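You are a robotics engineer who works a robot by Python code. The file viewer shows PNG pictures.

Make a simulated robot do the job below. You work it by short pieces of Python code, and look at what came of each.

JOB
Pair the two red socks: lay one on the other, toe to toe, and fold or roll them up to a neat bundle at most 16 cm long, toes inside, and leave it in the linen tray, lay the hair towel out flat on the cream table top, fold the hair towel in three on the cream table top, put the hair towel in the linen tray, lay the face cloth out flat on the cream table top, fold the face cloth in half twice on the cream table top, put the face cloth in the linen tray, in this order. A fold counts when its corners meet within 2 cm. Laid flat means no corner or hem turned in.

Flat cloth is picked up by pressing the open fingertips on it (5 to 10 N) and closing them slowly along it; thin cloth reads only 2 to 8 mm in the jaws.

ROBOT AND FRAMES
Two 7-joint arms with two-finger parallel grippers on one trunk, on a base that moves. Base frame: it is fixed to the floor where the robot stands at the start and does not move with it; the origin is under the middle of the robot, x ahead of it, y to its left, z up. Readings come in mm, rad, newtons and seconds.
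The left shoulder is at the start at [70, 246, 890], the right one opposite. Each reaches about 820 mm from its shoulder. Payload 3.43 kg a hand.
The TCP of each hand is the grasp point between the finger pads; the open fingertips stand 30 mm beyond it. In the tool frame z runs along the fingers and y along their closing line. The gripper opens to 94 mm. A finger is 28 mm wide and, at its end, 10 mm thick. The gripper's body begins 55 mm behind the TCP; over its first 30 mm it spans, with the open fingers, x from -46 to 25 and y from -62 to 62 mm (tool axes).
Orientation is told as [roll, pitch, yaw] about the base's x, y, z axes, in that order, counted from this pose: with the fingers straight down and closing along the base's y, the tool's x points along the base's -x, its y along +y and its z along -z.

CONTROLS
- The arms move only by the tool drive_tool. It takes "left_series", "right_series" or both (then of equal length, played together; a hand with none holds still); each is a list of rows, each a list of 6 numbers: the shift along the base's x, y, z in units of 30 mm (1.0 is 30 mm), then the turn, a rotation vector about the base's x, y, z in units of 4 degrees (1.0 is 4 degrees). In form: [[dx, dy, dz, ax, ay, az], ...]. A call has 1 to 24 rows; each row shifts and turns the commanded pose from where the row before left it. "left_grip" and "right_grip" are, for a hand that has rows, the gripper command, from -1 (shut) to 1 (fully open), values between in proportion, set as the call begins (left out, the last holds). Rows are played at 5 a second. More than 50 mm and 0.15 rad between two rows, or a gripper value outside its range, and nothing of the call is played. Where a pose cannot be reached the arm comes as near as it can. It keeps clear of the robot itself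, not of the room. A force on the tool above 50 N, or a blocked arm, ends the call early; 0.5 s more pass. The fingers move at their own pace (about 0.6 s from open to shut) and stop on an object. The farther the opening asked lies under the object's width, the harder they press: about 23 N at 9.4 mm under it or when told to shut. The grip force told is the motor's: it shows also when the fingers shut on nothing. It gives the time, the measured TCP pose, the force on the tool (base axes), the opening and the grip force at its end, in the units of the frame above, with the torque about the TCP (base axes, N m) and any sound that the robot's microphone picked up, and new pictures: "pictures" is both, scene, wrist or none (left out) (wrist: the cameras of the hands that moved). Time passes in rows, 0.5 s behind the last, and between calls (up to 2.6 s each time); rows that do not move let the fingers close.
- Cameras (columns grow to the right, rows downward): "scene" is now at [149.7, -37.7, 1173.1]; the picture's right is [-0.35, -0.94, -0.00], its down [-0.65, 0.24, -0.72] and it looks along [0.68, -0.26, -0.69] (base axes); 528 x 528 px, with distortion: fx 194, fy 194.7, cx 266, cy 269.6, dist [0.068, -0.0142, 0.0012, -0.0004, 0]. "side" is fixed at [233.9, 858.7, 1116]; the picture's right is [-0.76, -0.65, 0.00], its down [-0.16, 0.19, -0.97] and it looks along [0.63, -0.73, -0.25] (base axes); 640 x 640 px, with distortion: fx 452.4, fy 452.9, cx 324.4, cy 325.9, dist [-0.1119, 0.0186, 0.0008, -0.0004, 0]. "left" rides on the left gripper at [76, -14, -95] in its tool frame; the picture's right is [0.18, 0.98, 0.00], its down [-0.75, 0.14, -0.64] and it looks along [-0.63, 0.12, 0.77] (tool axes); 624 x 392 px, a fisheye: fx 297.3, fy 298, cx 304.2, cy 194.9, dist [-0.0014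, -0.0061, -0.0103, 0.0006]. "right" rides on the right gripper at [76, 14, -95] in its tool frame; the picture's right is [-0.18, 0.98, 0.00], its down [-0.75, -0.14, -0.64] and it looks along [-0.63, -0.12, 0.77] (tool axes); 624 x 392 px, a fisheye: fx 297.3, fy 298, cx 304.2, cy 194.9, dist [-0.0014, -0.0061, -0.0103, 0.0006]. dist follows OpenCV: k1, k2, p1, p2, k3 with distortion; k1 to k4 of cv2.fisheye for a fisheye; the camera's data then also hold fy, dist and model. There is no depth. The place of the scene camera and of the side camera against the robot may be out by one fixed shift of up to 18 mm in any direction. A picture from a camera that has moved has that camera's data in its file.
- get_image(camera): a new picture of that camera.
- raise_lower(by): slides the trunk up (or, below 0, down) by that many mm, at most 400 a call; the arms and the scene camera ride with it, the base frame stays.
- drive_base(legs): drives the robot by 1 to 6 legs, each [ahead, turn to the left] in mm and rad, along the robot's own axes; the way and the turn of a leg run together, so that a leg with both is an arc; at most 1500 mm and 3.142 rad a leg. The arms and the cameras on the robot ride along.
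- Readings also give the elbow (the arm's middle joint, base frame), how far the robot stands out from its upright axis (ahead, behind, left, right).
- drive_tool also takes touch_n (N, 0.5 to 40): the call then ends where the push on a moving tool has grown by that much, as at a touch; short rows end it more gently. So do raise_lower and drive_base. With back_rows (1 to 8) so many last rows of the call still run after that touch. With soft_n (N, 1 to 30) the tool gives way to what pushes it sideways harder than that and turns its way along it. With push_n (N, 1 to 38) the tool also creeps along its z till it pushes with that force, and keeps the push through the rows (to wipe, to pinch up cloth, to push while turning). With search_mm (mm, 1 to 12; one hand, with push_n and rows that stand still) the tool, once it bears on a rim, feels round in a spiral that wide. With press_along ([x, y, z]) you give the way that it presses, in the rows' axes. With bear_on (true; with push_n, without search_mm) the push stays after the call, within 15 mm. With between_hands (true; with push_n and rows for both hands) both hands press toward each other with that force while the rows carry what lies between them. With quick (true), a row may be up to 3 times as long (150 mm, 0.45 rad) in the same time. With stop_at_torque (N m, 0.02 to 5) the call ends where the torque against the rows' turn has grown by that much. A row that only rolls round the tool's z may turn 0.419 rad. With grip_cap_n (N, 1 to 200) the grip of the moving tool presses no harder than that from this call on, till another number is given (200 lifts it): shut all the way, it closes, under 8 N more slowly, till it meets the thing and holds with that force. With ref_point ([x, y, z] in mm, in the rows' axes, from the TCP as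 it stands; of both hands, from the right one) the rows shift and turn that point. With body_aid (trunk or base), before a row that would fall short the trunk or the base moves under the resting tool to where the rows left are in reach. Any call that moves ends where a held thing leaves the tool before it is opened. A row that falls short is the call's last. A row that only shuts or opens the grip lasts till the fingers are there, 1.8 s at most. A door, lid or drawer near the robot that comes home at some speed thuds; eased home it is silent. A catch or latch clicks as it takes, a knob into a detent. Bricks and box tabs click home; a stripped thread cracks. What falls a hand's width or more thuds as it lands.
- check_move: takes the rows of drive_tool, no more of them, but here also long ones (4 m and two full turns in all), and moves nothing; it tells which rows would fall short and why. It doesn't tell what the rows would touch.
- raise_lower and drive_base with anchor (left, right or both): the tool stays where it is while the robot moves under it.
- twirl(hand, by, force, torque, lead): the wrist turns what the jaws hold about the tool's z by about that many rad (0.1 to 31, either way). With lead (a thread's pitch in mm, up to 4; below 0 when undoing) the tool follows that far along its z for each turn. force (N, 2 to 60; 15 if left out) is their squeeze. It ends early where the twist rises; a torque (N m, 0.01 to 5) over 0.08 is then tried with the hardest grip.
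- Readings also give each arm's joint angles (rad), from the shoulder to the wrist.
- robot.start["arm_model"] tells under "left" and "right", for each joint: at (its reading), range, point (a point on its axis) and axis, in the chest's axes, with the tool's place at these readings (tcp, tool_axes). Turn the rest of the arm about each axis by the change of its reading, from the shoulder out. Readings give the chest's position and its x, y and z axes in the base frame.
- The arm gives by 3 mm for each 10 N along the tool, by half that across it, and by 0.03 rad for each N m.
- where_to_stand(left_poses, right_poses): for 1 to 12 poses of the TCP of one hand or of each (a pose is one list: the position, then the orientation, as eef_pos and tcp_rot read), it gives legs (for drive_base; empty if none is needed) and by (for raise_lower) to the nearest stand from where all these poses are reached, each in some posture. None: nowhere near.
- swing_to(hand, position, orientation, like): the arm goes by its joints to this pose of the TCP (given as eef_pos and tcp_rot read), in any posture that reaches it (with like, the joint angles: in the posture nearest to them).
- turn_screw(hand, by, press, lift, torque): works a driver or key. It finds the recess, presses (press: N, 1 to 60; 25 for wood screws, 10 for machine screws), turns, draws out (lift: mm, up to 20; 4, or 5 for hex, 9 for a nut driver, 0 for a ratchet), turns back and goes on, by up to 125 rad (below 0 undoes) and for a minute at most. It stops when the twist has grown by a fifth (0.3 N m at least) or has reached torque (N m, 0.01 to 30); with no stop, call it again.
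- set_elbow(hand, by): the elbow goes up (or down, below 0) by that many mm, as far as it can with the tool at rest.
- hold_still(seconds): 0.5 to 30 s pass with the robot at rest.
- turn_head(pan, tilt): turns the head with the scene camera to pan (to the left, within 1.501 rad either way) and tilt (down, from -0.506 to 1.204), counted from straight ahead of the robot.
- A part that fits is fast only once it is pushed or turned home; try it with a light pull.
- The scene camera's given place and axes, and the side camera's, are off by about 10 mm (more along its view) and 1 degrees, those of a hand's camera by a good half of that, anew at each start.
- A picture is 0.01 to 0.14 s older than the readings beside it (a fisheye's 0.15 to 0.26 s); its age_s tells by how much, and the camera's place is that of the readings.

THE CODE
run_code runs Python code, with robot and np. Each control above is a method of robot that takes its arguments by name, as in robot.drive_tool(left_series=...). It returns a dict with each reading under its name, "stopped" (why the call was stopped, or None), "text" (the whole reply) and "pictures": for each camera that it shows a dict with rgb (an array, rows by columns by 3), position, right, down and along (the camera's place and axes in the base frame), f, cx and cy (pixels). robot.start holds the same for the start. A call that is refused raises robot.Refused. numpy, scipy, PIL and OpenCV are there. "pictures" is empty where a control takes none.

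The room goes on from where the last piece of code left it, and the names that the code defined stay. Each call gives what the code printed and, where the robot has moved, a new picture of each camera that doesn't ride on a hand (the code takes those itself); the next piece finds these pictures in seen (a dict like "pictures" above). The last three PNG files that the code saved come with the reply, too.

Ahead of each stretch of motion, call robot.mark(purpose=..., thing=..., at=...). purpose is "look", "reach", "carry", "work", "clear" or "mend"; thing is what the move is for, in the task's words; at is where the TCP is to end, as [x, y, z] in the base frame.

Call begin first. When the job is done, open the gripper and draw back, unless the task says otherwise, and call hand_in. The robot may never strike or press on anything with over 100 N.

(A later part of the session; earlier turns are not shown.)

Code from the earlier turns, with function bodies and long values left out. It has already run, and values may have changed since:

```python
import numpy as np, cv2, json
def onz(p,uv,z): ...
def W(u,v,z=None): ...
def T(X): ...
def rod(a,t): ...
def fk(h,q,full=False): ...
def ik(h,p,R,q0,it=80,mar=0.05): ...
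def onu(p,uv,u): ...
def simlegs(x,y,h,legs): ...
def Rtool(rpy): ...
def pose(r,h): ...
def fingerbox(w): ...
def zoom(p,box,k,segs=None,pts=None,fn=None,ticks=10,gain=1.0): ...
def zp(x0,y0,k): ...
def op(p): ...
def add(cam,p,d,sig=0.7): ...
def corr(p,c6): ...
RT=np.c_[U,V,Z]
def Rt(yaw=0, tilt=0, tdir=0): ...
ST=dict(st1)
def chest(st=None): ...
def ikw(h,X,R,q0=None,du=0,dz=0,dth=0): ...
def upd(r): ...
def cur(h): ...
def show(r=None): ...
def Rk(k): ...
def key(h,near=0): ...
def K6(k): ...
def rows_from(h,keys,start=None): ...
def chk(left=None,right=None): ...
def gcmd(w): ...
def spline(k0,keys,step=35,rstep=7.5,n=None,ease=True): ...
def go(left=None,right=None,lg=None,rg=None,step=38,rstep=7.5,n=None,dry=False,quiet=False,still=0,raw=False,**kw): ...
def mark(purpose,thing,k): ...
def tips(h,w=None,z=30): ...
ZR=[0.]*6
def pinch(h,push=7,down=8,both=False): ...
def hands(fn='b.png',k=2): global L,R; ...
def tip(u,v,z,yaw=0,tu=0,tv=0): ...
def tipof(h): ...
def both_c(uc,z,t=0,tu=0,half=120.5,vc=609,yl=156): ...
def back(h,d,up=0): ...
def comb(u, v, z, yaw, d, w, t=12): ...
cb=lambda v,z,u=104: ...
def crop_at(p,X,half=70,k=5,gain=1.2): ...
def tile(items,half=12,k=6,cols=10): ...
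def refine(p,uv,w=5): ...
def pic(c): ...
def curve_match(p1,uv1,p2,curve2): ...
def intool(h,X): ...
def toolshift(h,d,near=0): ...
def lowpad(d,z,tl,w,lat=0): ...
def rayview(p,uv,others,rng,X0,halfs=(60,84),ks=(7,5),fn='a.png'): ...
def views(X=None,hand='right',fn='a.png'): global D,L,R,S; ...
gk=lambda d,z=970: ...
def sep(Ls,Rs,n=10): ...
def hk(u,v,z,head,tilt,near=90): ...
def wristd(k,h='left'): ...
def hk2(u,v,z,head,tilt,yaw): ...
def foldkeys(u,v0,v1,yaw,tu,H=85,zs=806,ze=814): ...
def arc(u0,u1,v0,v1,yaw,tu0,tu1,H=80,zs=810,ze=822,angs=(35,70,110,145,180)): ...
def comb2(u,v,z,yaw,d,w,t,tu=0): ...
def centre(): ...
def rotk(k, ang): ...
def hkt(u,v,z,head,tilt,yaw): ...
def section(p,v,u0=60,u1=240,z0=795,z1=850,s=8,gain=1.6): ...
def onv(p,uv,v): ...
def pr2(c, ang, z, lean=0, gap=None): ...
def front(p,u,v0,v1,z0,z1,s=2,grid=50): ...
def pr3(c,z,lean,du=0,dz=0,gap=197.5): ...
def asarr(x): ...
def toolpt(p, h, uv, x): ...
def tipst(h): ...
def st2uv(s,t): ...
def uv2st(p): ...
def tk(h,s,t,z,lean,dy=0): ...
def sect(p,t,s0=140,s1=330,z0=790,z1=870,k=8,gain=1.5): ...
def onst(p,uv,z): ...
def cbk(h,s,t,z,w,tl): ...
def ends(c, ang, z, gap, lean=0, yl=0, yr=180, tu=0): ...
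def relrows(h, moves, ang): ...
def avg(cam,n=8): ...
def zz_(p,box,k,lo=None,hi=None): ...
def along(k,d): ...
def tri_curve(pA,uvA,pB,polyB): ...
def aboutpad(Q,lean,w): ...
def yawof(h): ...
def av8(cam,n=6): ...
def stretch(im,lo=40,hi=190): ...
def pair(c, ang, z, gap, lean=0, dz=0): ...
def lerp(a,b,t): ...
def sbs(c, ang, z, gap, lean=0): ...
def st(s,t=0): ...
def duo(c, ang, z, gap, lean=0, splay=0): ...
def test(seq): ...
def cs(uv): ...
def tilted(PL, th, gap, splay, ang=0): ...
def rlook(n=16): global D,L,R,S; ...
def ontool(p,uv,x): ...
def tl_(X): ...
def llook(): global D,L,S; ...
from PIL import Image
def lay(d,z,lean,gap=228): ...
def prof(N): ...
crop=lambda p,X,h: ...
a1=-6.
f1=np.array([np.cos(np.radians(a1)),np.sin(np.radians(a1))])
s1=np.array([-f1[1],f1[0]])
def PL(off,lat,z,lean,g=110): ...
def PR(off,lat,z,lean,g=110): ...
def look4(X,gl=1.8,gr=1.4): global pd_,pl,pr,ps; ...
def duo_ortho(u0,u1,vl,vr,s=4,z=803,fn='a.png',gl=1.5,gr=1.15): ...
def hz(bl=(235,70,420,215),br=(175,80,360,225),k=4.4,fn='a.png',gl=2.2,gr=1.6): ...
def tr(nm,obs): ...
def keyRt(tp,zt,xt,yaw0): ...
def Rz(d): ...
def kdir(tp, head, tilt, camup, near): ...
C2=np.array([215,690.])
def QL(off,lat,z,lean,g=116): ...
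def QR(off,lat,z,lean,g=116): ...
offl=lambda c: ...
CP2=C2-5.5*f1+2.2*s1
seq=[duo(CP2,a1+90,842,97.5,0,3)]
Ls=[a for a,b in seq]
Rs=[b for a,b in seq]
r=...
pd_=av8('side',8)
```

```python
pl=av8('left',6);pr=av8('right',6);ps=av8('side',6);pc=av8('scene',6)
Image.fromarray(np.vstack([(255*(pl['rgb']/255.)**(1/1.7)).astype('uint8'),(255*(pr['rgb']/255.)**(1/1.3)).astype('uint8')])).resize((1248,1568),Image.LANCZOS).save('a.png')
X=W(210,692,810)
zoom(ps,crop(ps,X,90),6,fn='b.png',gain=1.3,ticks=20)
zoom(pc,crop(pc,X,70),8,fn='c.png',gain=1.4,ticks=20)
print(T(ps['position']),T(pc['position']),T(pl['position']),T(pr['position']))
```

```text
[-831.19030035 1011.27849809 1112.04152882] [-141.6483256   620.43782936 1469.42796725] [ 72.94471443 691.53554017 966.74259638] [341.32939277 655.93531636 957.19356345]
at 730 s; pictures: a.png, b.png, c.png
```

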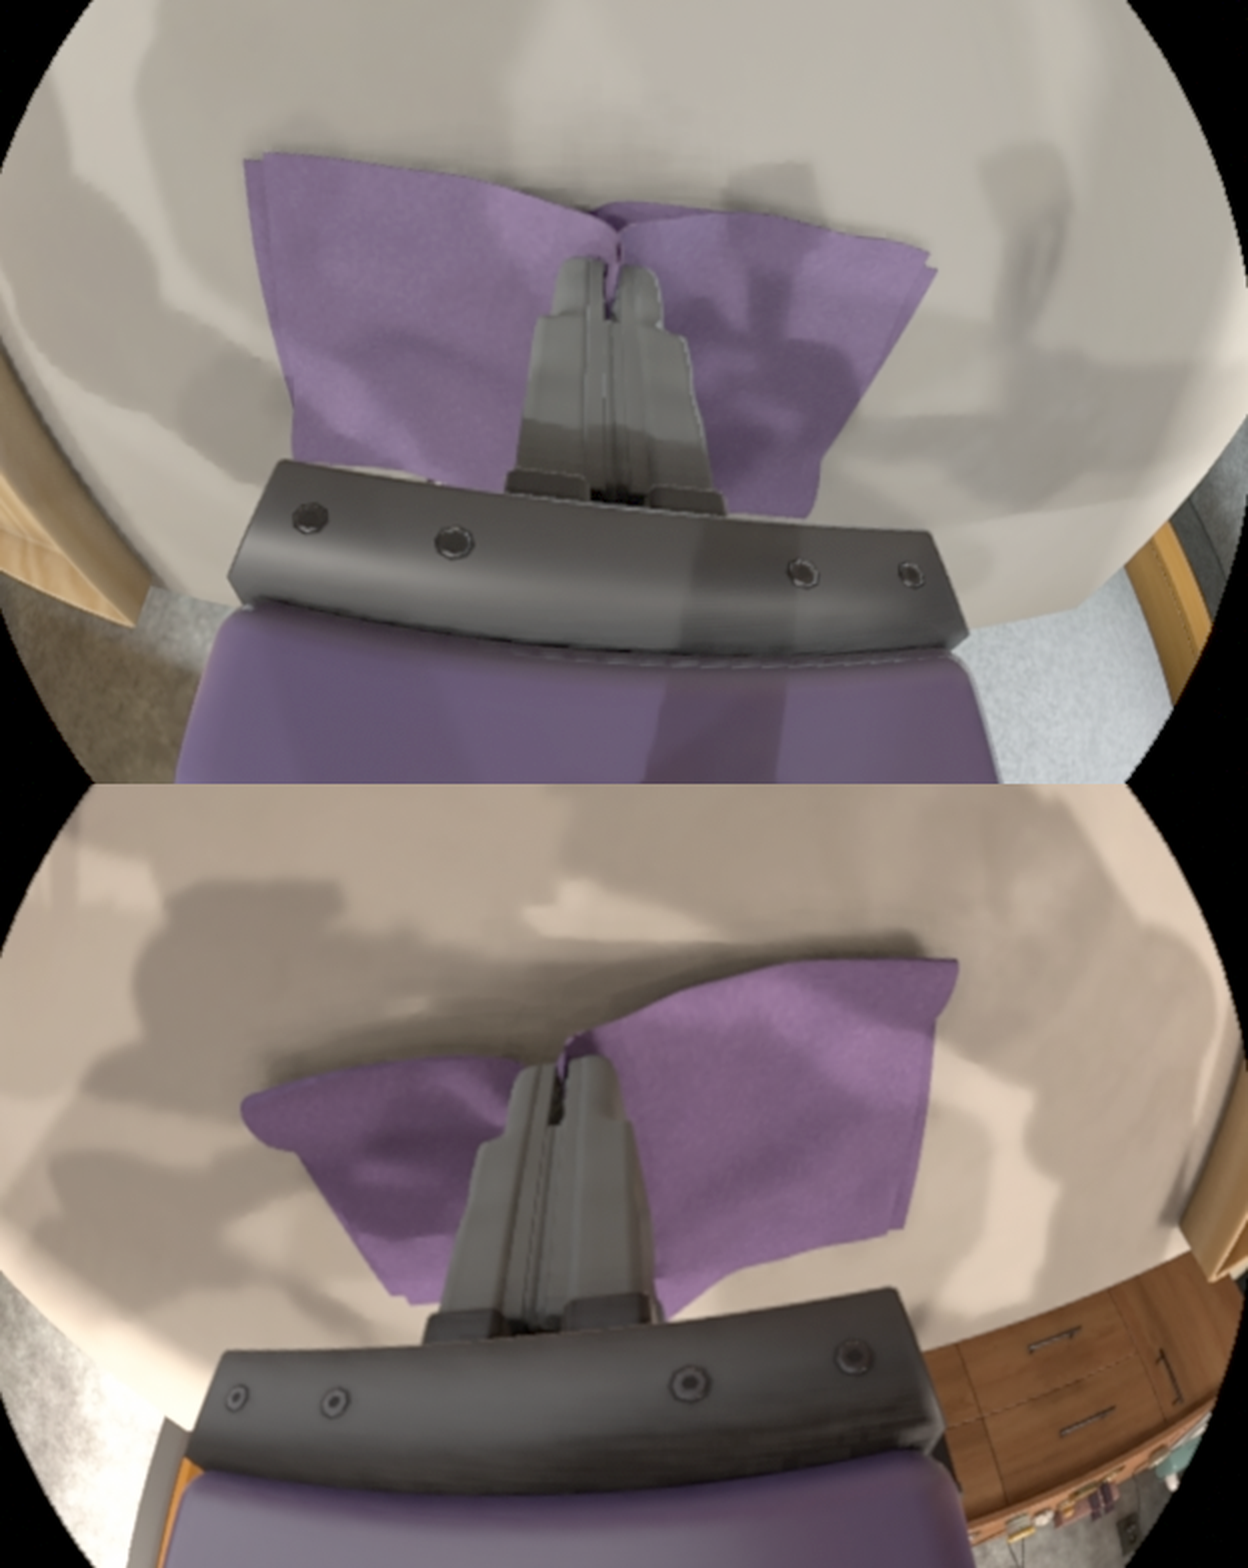

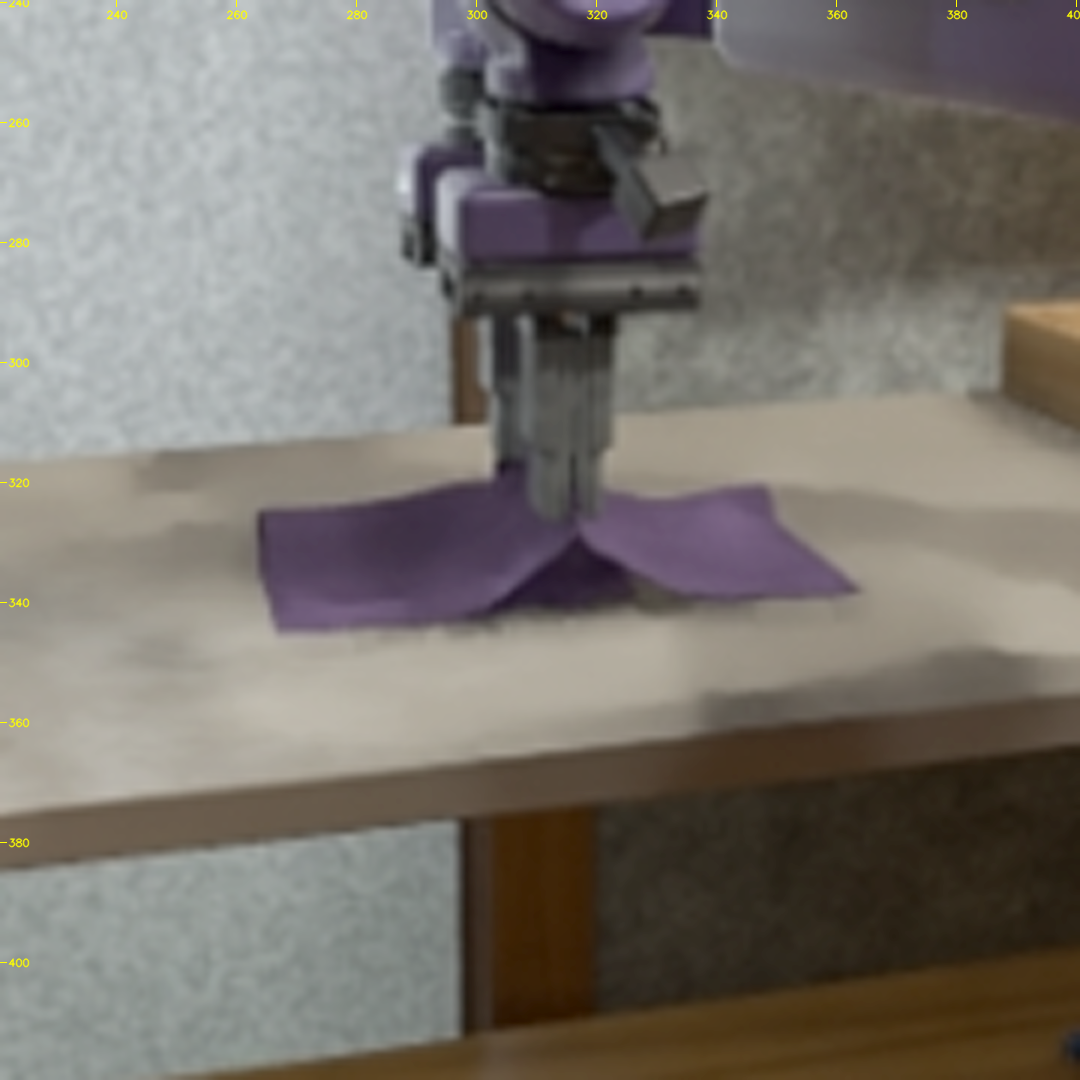

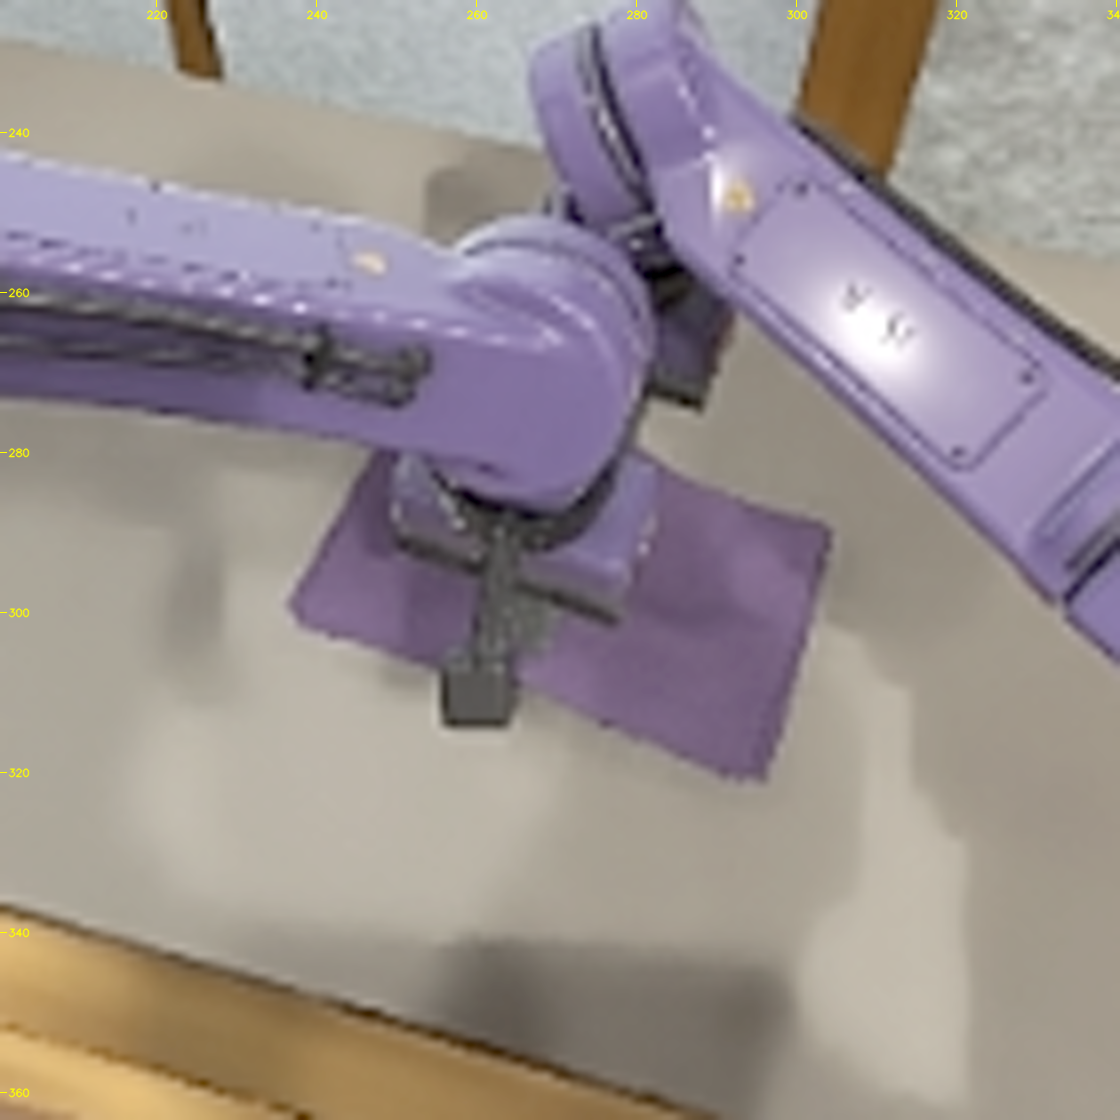

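```python
pl=av8('left',16);ps=av8('side',24);pr=av8('right',10)
zoom(pl,(230,75,410,165),8,fn='a.png',gain=2.2,ticks=10)
zoom(ps,(290,312,345,350),24,fn='b.png',gain=1.8,ticks=5)
zoom(pr,(200,80,400,190),7,fn='c.png',gain=1.6,ticks=10)
```

```text
at 730 s; pictures: a.png, b.png, c.png
```

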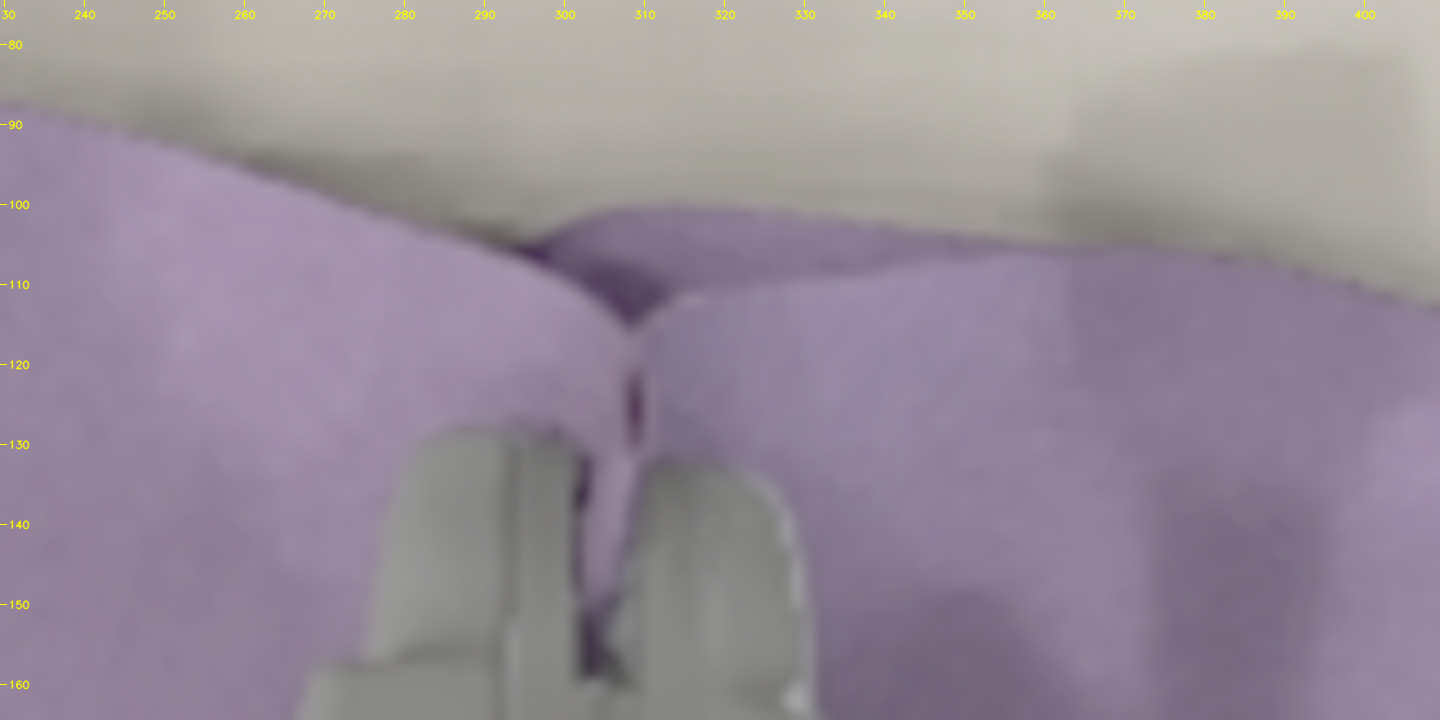

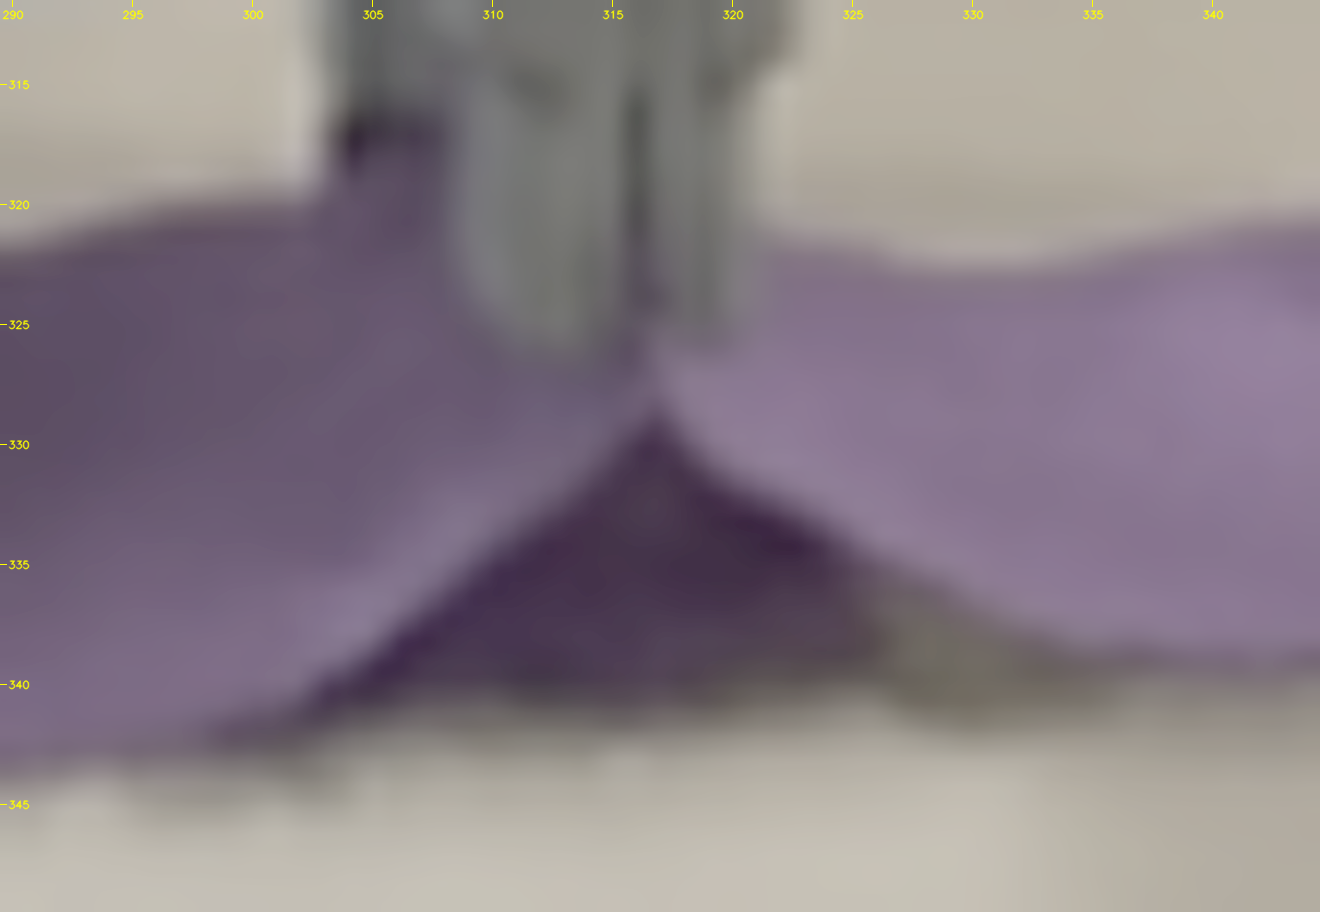

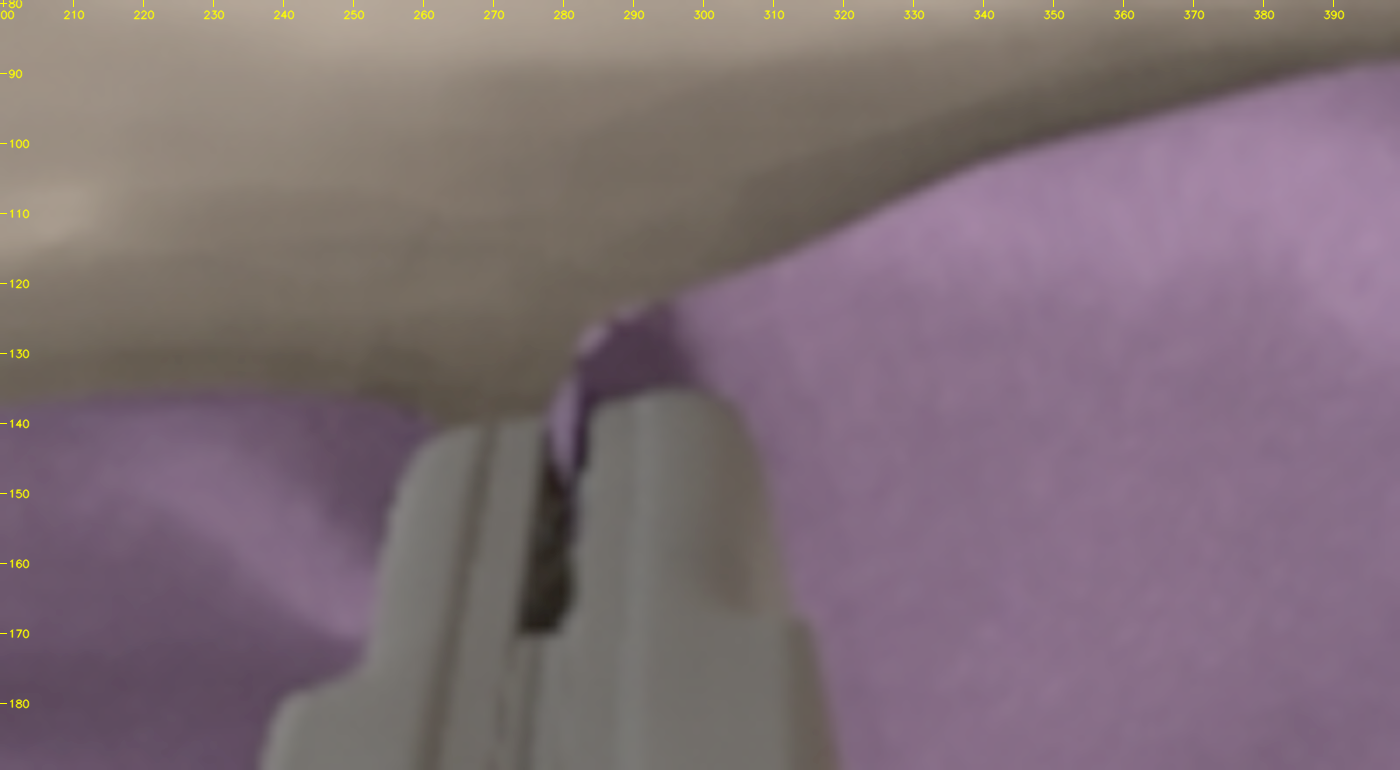

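```python
for h in ('left','right'):
    am=robot.start['arm_model'][h]
    js=am['joints'] if 'joints' in am else am
    try: print(h,[np.round(j['range'],2).tolist() for j in js])
    except Exception as e: print(h,am)
print({k:ST[k] for k in ST if 'stand' in k or 'trunk' in k})
def press(c,ang,z,dl,dr,ry=90):
    a_=np.radians(ang);s_=np.array([-np.sin(a_),np.cos(a_)]);c=np.array(c,float)
    return tip(*(c+dl*s_),z,ang-90),tip(*(c-dr*s_),z,ang+ry)
def flipkey(h,tp,lean,roll,y0):
    # fingers point across the strip (left: -v, right: +v), 'lean' from vertical; roll 0 = camera toward the robot, 180 = away
    sg=-1 if h=='left' else 1
    return tip(*tp,y0-sg*roll,0,sg*lean)
v0=700
for ry,y0 in ((270,360),(90,0),(90,360)):
    seq=[duo(CP2,a1+90,870,100,0,3),press((207,692),-6,803,62,80,ry),press((190,695),40,803,90,106,ry),press((108,v0),90,803,90,106,ry)]
    mid=tip(100,v0-120,870,(90+ry+y0)/2,0,20)
    seq+=[(tip(0,v0+60,850,0,0,-20),mid),(flipkey('left',(-19,v0+50,800),45,0,0),flipkey('right',(-19,v0-50,800),45,0,y0))]
    for (u,z,l,ro) in ((10,860,60,40),(70,905,75,80),(140,905,75,110),(200,860,60,150),(224,815,42,180)):
        seq.append((flipkey('left',(u,v0+50,z),l,ro,0),flipkey('right',(u,v0-50,z),l,ro,y0)))
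    r=robot.check_move(left_series=rows_from('left',[a for a,b in seq]),right_series=rows_from('right',[b for a,b in seq]))
    print(ry,y0,r['text'][:900]);print()
k=flipkey('left',(0,0,0),45,90,0);print((RT.T@Rk(k)).round(2));k=flipkey('right',(0,0,0),45,90,360);print((RT.T@Rk(k)).round(2))
```

```text
left {'at': [2.62951, -0.1028, 0.49882, 0.64682, 0.92433, -2.63841, 1.51111], 'range': [[-1.15192, 2.96706], [-0.40143, 2.56563], [-2.56563, 2.56563], [0.03491, 2.51327], [-2.86234, 2.86234], [-2.86234, 2.86234], [-3.00197, 3.00197]], 'point': [[69.9, 177.2, 0.1], [69.9, 246.4, 0.0], [112.2, 237.5, 75.4], [233.0, 202.6, 237.1], [313.6, 172.6, 307.4], [503.7, 88.8, 400.0], [503.7, 88.8, 345.0]], 'axis': [[0.0, -1.0, 0.0001], [-0.8718, 0.0001, 0.4899], [-0.4873, 0.1024, -0.8672], [0.4611, 0.8735, -0.1559], [-0.8357, 0.3685, -0.4071], [-0.8646, -0.0515, 0.4998], [-0.0005, 0.0, 1.0]], 'slides': [False, False, False, False, False, False, False], 'tcp': [503.8, 88.8, 210.0], 'tool_axes': [[-1.0, 0.0002, -0.0005], [0.0002, 1.0, 0.0], [0.0005, 0.0, -1.0]]}
right {'at': [2.85396, 0.90635, 0.97215, 1.62141, 1.15628, 2.71713, 2.63213], 'range': [[-1.15192, 2.96706], [-0.40143, 2.56563], [-2.56563, 2.56563], [0.03491, 2.51327], [-2.86234, 2.86234], [-2.86234, 2.86234], [-3.00197, 3.00197]], 'point': [[69.9, -177.0, 0.1], [69.9, -246.2, 0.1], [85.1, -314.5, 51.5], [142.0, -459.0, 185.1], [224.8, -422.8, 249.7], [387.5, -298.0, 348.2], [387.5, -298.0, 293.2]], 'axis': [[0.0, -1.0, 0.0001], [0.9589, 0.0, -0.2836], [0.1749, -0.7872, 0.5914], [-0.6663, 0.3476, 0.6597], [0.7151, 0.5487, 0.4332], [0.4225, 0.7559, -0.5001], [0.0001, 0.0, -1.0]], 'slides': [False, False, False, False, False, False, False], 'tcp': [387.5, -298.0, 158.2], 'tool_axes': [[-1.0, 0.0, -0.0001], [0.0, 1.0, 0.0], [0.0001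, 0.0, -1.0]]}
{'trunk travel left (down, up)': [-790.0, 50.0], 'stands out': [657.0, 272.0, 394.0, 314.0]}
270 360 left hand would fall short: row 4 (row 4: the arm would meet the robot's body; short by 26.0 mm and 0.175 rad; another posture of the arm reaches the last pose; with body_aid the robot looks for a place from which the rows are in reach)

90 0 left hand would fall short: row 4 (row 4: the arm would meet the robot's body; short by 26.0 mm and 0.175 rad; another posture of the arm reaches the last pose; with body_aid the robot looks for a place from which the rows are in reach)
right hand would fall short: row 6, 7, 8, 9, 10 (row 6: joint 3, 7 at its end (1 is at the shoulder); short by 55.0 mm and 0.593 rad; another posture of the arm reaches the last pose; with body_aid the robot looks for a place from which the rows are in reach)

90 360 left hand would fall short: row 4 (row 4: the arm would meet the robot's body; short by 26.0 mm and 0.175 rad; another posture of the arm reaches the last pose; with body_aid the robot looks for a place from which the rows are in reach)

[[-0.   -1.    0.  ]
 [-0.71  0.   -0.71]
 [ 0.71 -0.   -0.71]]
[[ 0.    1.    0.  ]
 [ 0.71 -0.    0.71]
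 [ 0.71 -0.   -0.71]]
at 730 s; pictures: scene, side
```

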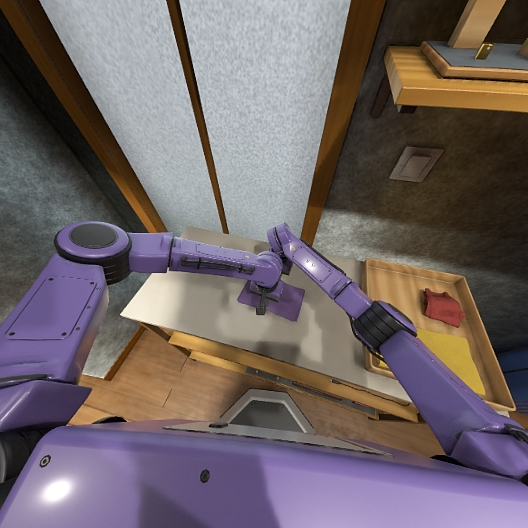

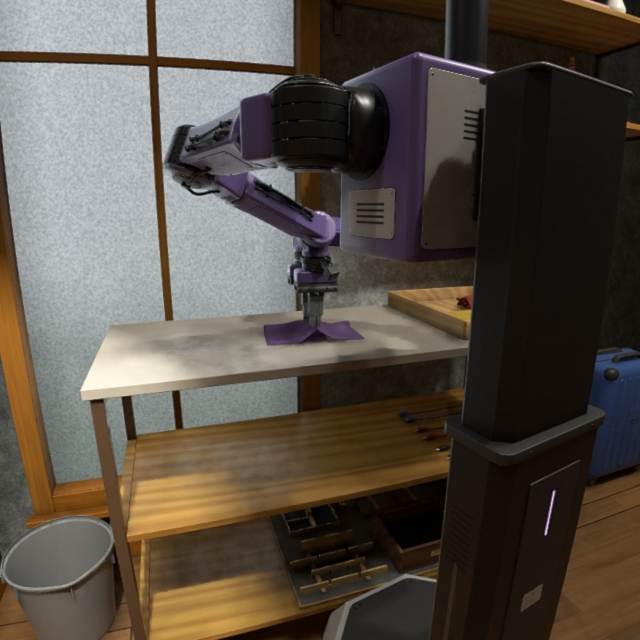

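```python
def press(c,ang,z,dl,dr,ll=0,lr=0,lf=0):
    # fingertips on the strip's middle line; ll/lr: fingers lean toward +s (left end); lf: left fingers lean along f
    a_=np.radians(ang);f_=np.array([np.cos(a_),np.sin(a_)]);s_=np.array([-f_[1],f_[0]]);c=np.array(c,float)
    return tip(*(c+dl*s_),z,ang-90,*(ll*s_+lf*f_)),tip(*(c-dr*s_),z,ang+270,*(lr*s_))
FL=((-8,830,50,25),(16,865,60,52),(55,898,72,78),(107,912,78,103),(160,900,70,130),(205,860,55,157),(233,820,42,180))
for v0,ll in ((700,10),(740,0),(740,8),(780,0),(780,6)):
    seq=[duo(CP2,a1+90,865,100,0,3),press((207,692),-6,803,62,88,0,5),press((190,(690+v0)/2),40,803,90,110,ll/2,8),press((108,v0),90,803,90,110,ll,10)]
    seq+=[(tip(0,v0+60,850,0,0,-20),tip(100,v0-100,860,360,0,20)),(flipkey('left',(-19,v0+75,800),45,0,0),flipkey('right',(-19,v0-75,800),45,0,360)),(flipkey('left',(-19,v0+50,800),45,0,0),flipkey('right',(-19,v0-50,800),45,0,360))]
    for (u,z,l,ro) in FL:
        seq.append((flipkey('left',(u,v0+50,z),l,ro,0),flipkey('right',(u,v0-50,z),l,ro,360)))
    seq.append((flipkey('left',(233,v0+90,860),40,180,0),flipkey('right',(233,v0-90,860),40,180,360)))
    r=robot.check_move(left_series=rows_from('left',[a for a,b in seq]),right_series=rows_from('right',[b for a,b in seq]))
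    print(v0,ll,r['text'][:500]);print()
```

```text
700 10 every row is in reach

740 0 every row is in reach

740 8 every row is in reach

780 0 right hand would fall short: row 4 (row 4: the arm would meet the robot's body; short by 9.0 mm and 0.052 rad; another posture of the arm reaches the last pose; with body_aid the robot looks for a place from which the rows are in reach)

780 6 right hand would fall short: row 4 (row 4: the arm would meet the robot's body; short by 9.0 mm and 0.052 rad; another posture of the arm reaches the last pose; with body_aid the robot looks for a place from which the rows are in reach)
at 730 s; pictures: scene, side
```

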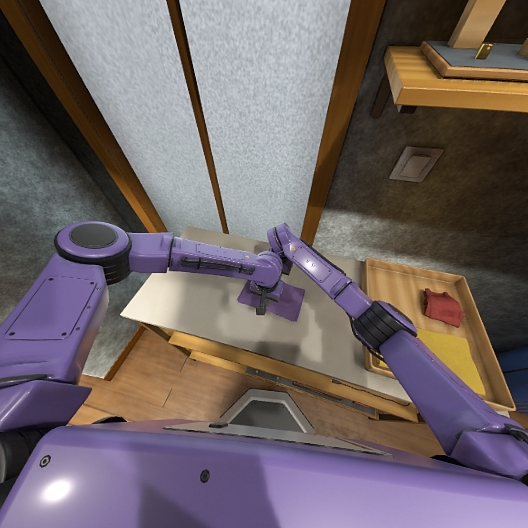

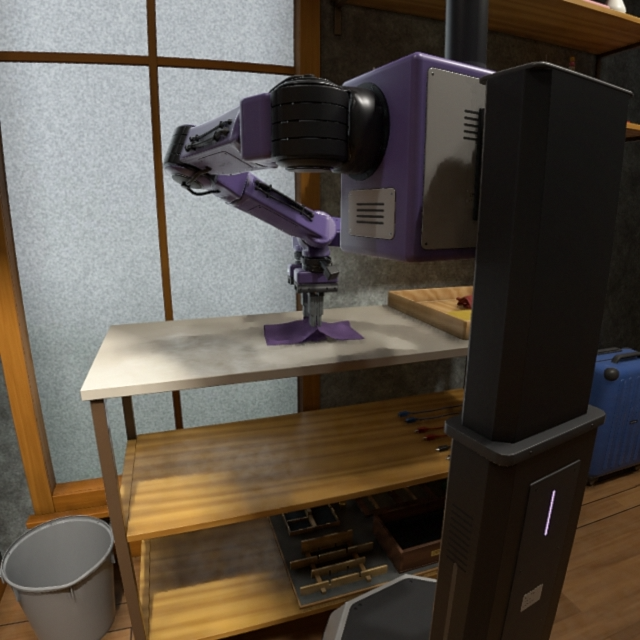

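```python
for nm,p,px,z in (('nearR top',pl,(132.5,76.5),805),('nearR low',pl,(122.5,80),802),('nearL top',pl,(464,125.5),805),('nearL low',pl,(468.5,134),802),('farR',pr,(478.5,88.5),808),('farL',pr,(121.5,160.5),808)):
    c=np.ravel(T(onz(p,px,z)));print(nm,c.round(1),np.round(offl(c),1))
cm=C2-7*f1+2*s1
d0=duo(CP2,a1+90,826,98,0,3)
up=duo(CP2,a1+88,864,108,0,3)
a_=np.radians(40);s_=np.array([-np.sin(a_),np.cos(a_)])
md=(tip(*(cm+66*s_),868,-50,*(-3*s_)),tip(*(cm-84*s_),868,220,*(5*s_)))
hv=press(cm,a1,842,64,86,0,5)
Ls=[up[0],md[0],hv[0]];Rs=[up[1],md[1],hv[1]]
print(test([d0,up,md,hv]))
```

```text
nearR top [131.5 591.4 805. ] [ -72.8 -106.8]
nearR low [134.3 581.2 802. ] [ -68.8 -116.6]
nearL top [150.5 808.6 805. ] [-76.5 111.2]
nearL low [158.  817.4 802. ] [-70.  120.8]
farR [258.8 569.8 808. ] [  56.2 -115. ]
farL [278.2 804.8 808. ] [ 50.9 120.8]
every row is in reach
at 730 s; pictures: scene, side
```

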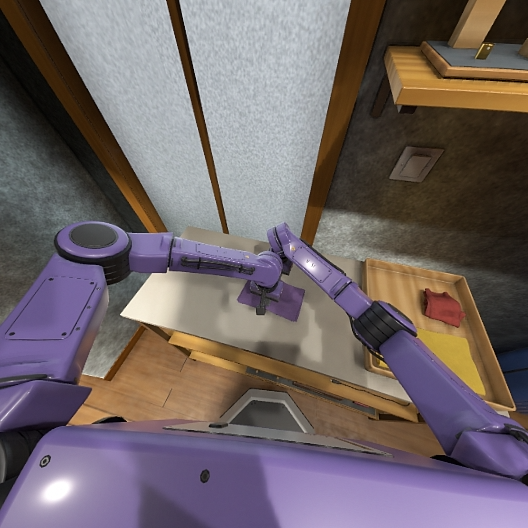

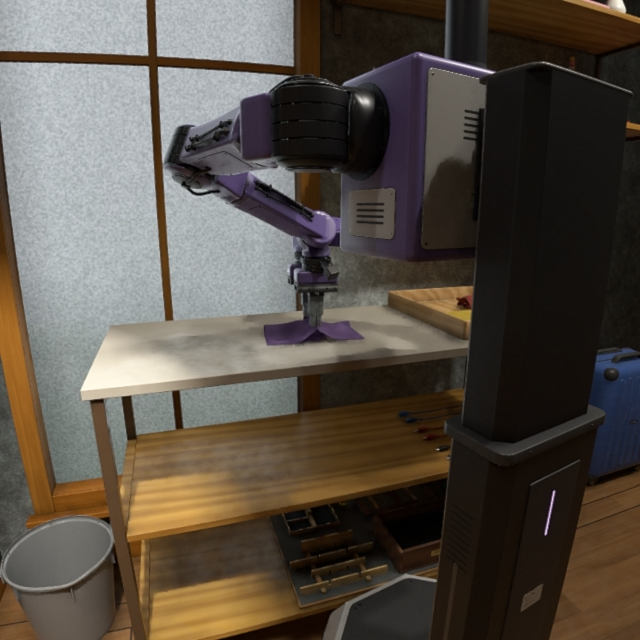

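```python
cm=C2-8*f1+2*s1
hv=press(cm,a1,842,66,88,0,5)
Ls=[up[0],md[0],hv[0]];Rs=[up[1],md[1],hv[1]]
r=go(left=Ls,right=Rs,dry=True,step=20,rstep=7.5)
if 'every row' in r['text']:
    mark('mend','face cloth',press(cm,a1,803,66,88,0,5)[0])
    upd(robot.drive_tool(left_series=[ZR],right_series=[ZR],left_grip=gcmd(24),right_grip=gcmd(24)))
    r=go(left=Ls,right=Rs,lg=76,rg=76,step=20,rstep=7.5)
pl=av8('left',5);pr=av8('right',5);ps=av8('side',8)
zoom(ps,crop(ps,W(215,690,815),70),8,fn='c.png',gain=1.7)
hands('h.png')
```

```text
18 rows: every row is in reach
L uvz [212.  758.5 872. ] yaw,tilt,dir [-96.4   0.3  94.9] w 76.1 gf 0.1 F [-0.7, -1.2, 0.1] q [ 1.45  0.44  1.31  1.49 -1.23 -1.49 -0.35] elb [ -12.  985. 1169.]
R uvz [197.6 603.9 872. ] yaw,tilt,dir [-96.    5.   84.6] w 75.9 gf 0.1 F [0.0, -1.0, -0.4] q [ 0.93  0.52  1.91  1.7   0.45  1.86 -0.81] elb [  67.  277. 1061.]
stopped: None clock 734.9
left joints allow a turn about the tool's z of: [2.618, -4.363]
right joints allow a turn about the tool's z of: [4.538, -2.443]
stops so far: 1, the hardest at 90 N
at 735 s; pictures: scene, side, c.png, h.png
```

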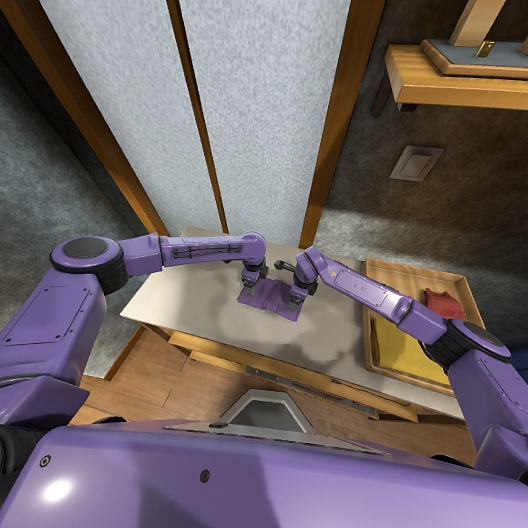

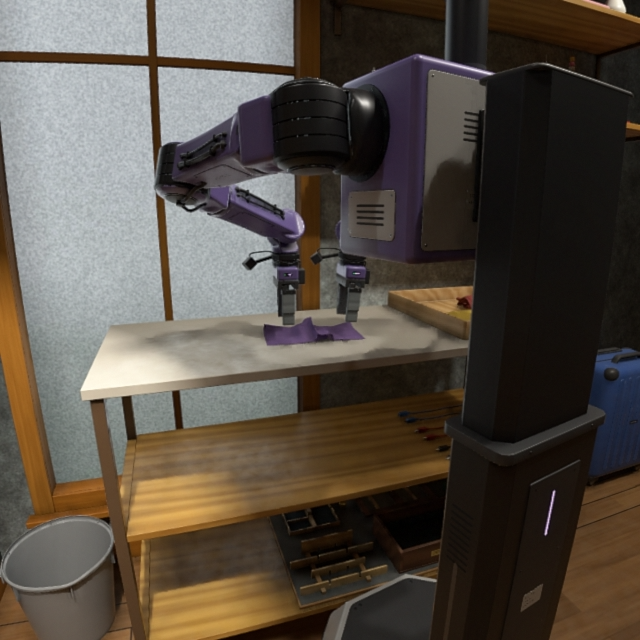

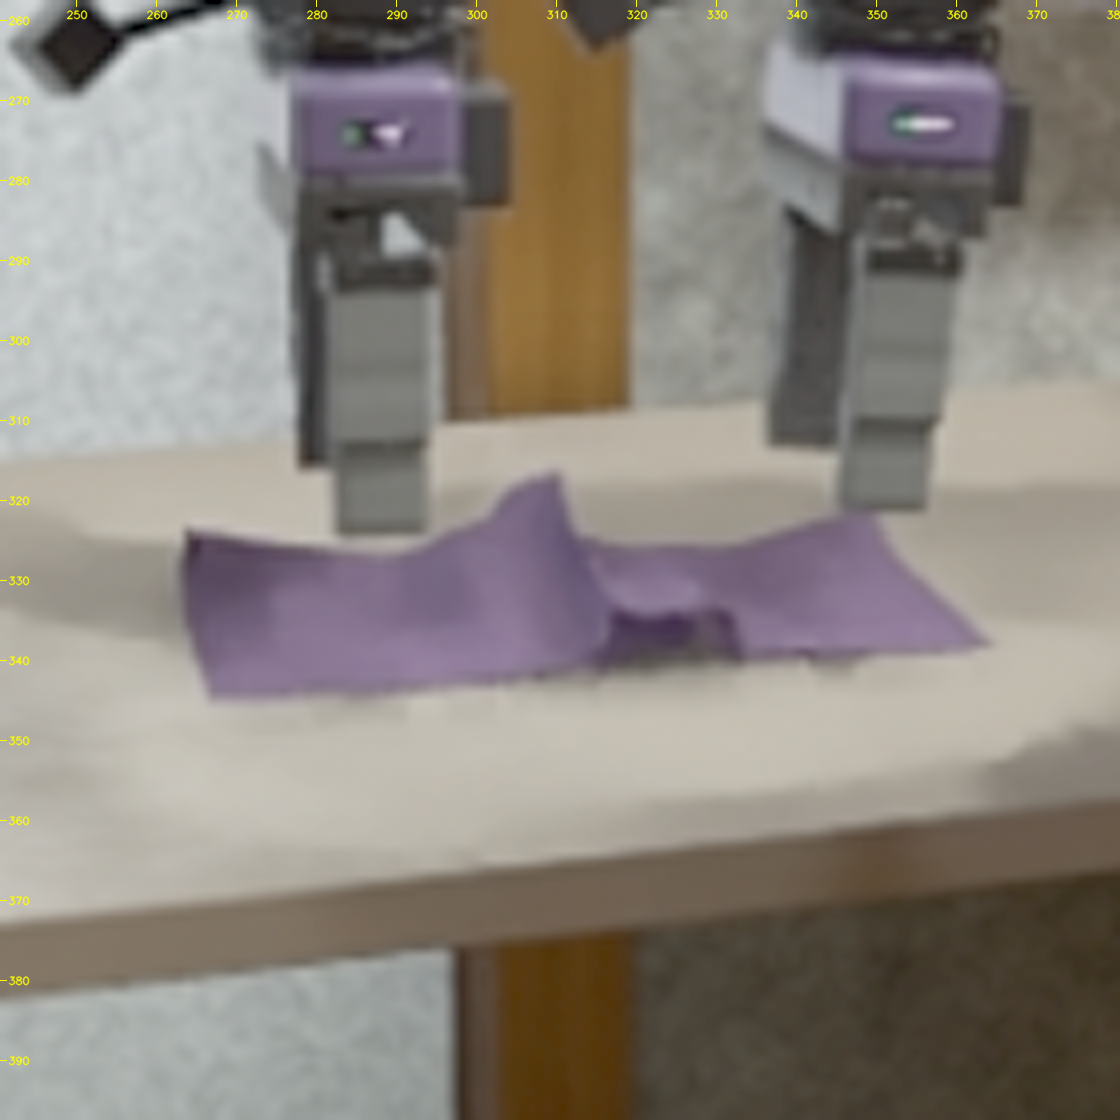

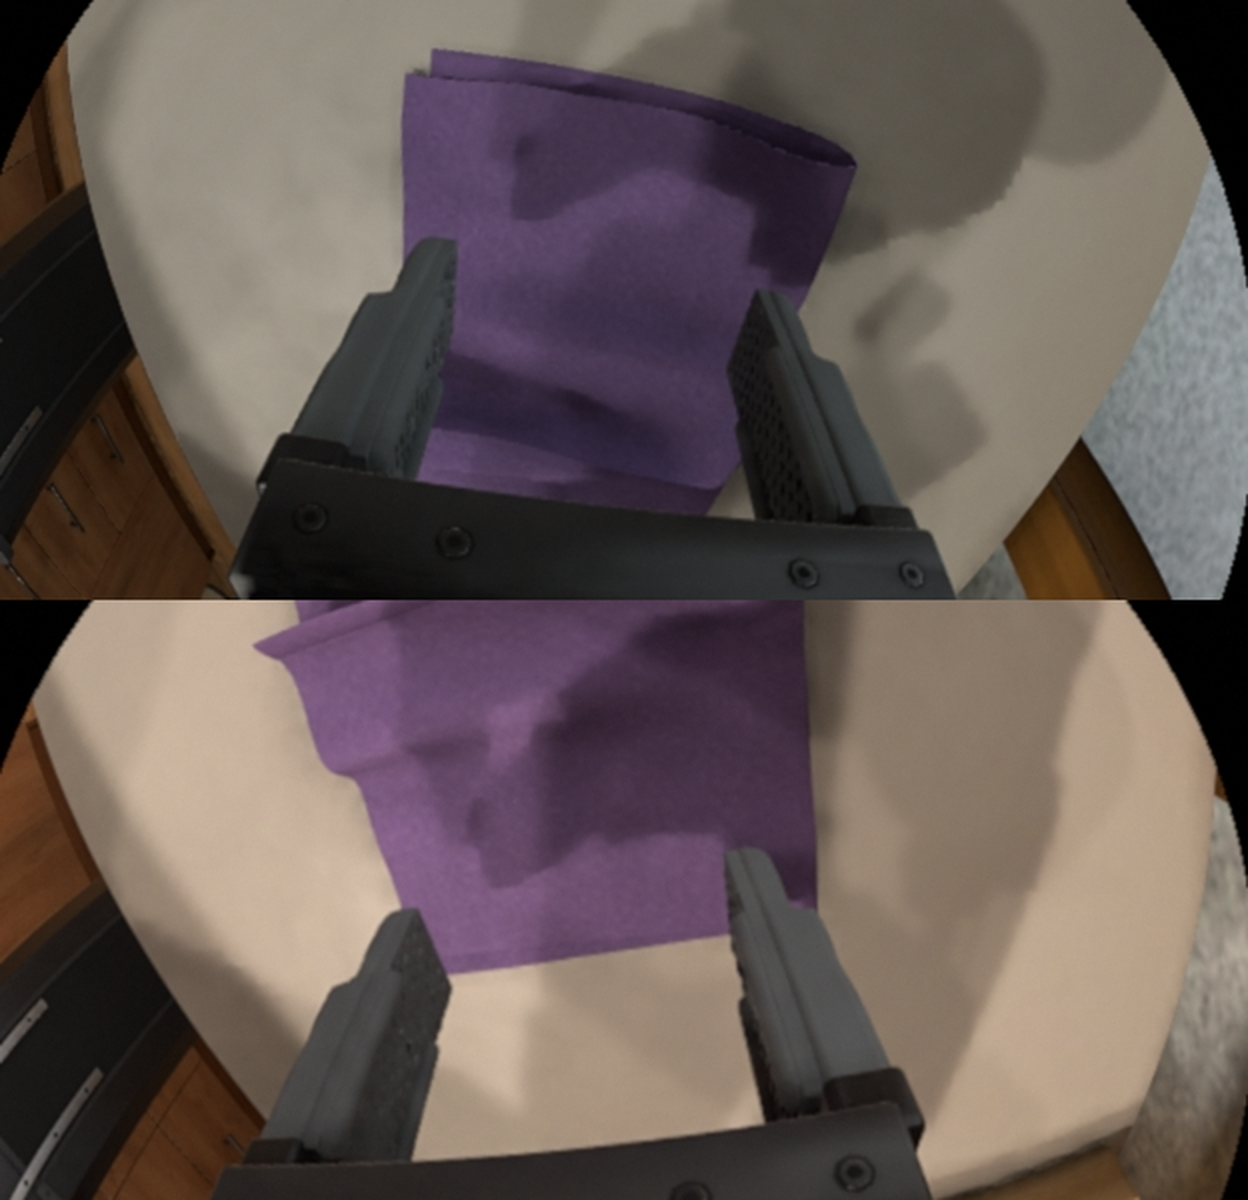

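```python
p0=press(cm,a1,812,66,86,0,4)
mark('mend','face cloth',press(cm,a1,803,93,113,0,4)[0])
r=go(left=[p0[0]],right=[p0[1]],step=14,rstep=6,quiet=True)
dn=[[0,0,-0.1,0,0,0]]*5
r=upd(robot.drive_tool(left_series=dn,right_series=dn,touch_n=2.0));show(r)
sb=(W(*s1,0)-W(0,0,0))/30
rowsL=[ZR,ZR]+[list(np.r_[sb*d,0,0,0]) for d in (3,6,7,7,4)]+[ZR]
rowsR=[ZR,ZR]+[list(np.r_[-sb*d,0,0,0]) for d in (3,6,7,7,4)]+[ZR]
r=upd(robot.drive_tool(left_series=rowsL,right_series=rowsR,push_n=4,bear_on=True));show(r)
pl=av8('left',5);pr=av8('right',5);ps=av8('side',8)
zoom(ps,crop(ps,W(215,690,815),75),8,fn='c.png',gain=1.7)
hands('h.png')
```

```text
L uvz [214.  759.4 833.7] yaw,tilt,dir [-95.7   0.3 -58.8] w 76.1 gf 0.1 F [-0.1, -0.3, 0.2] q [ 1.38  0.41  1.29  1.41 -1.29 -1.41 -0.4 ] elb [  -9.  976. 1149.]
R uvz [197.4 605.1 833.4] yaw,tilt,dir [-96.    4.   85.7] w 76.0 gf 0.3 F [-0.3, -0.3, 0.9] q [ 0.87  0.48  1.9   1.62  0.41  1.8  -0.82] elb [  56.  288. 1042.]
stopped: stopped in row 5 (right hand): the force on the tool changed by as much as was asked; the commanded pose now lies on the row's line, as far along as the tool got clock 737.7
left joints allow a turn about the tool's z of: [2.618, -4.363]
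right joints allow a turn about the tool's z of: [4.363, -2.443]
stops so far: 1, the hardest at 90 N
stopped in row 5 (right hand): the force on the tool changed by as much as was asked; the commanded pose now lies on the row's line, as far along as the tool got
L uvz [218.  783.8 831.8] yaw,tilt,dir [-95.6   0.3 -84.3] w 76.1 gf 0.0 F [-1.3, -1.9, 3.9] q [ 1.38  0.46  1.28  1.4  -1.28 -1.39 -0.46] elb [ -16.  990. 1150.]
R uvz [194.5 579.1 833. ] yaw,tilt,dir [-96.    4.2  82.4] w 75.9 gf 0.1 F [1.2, 2.2, 4.1] q [ 0.85  0.57  1.91  1.69  0.44  1.78 -0.82] elb [  49.  261. 1045.]
stopped: None clock 739.6
left joints allow a turn about the tool's z of: [2.443, -4.538]
right joints allow a turn about the tool's z of: [4.363, -2.443]
stops so far: 1, the hardest at 90 N
at 740 s; pictures: scene, side, c.png, h.png
```

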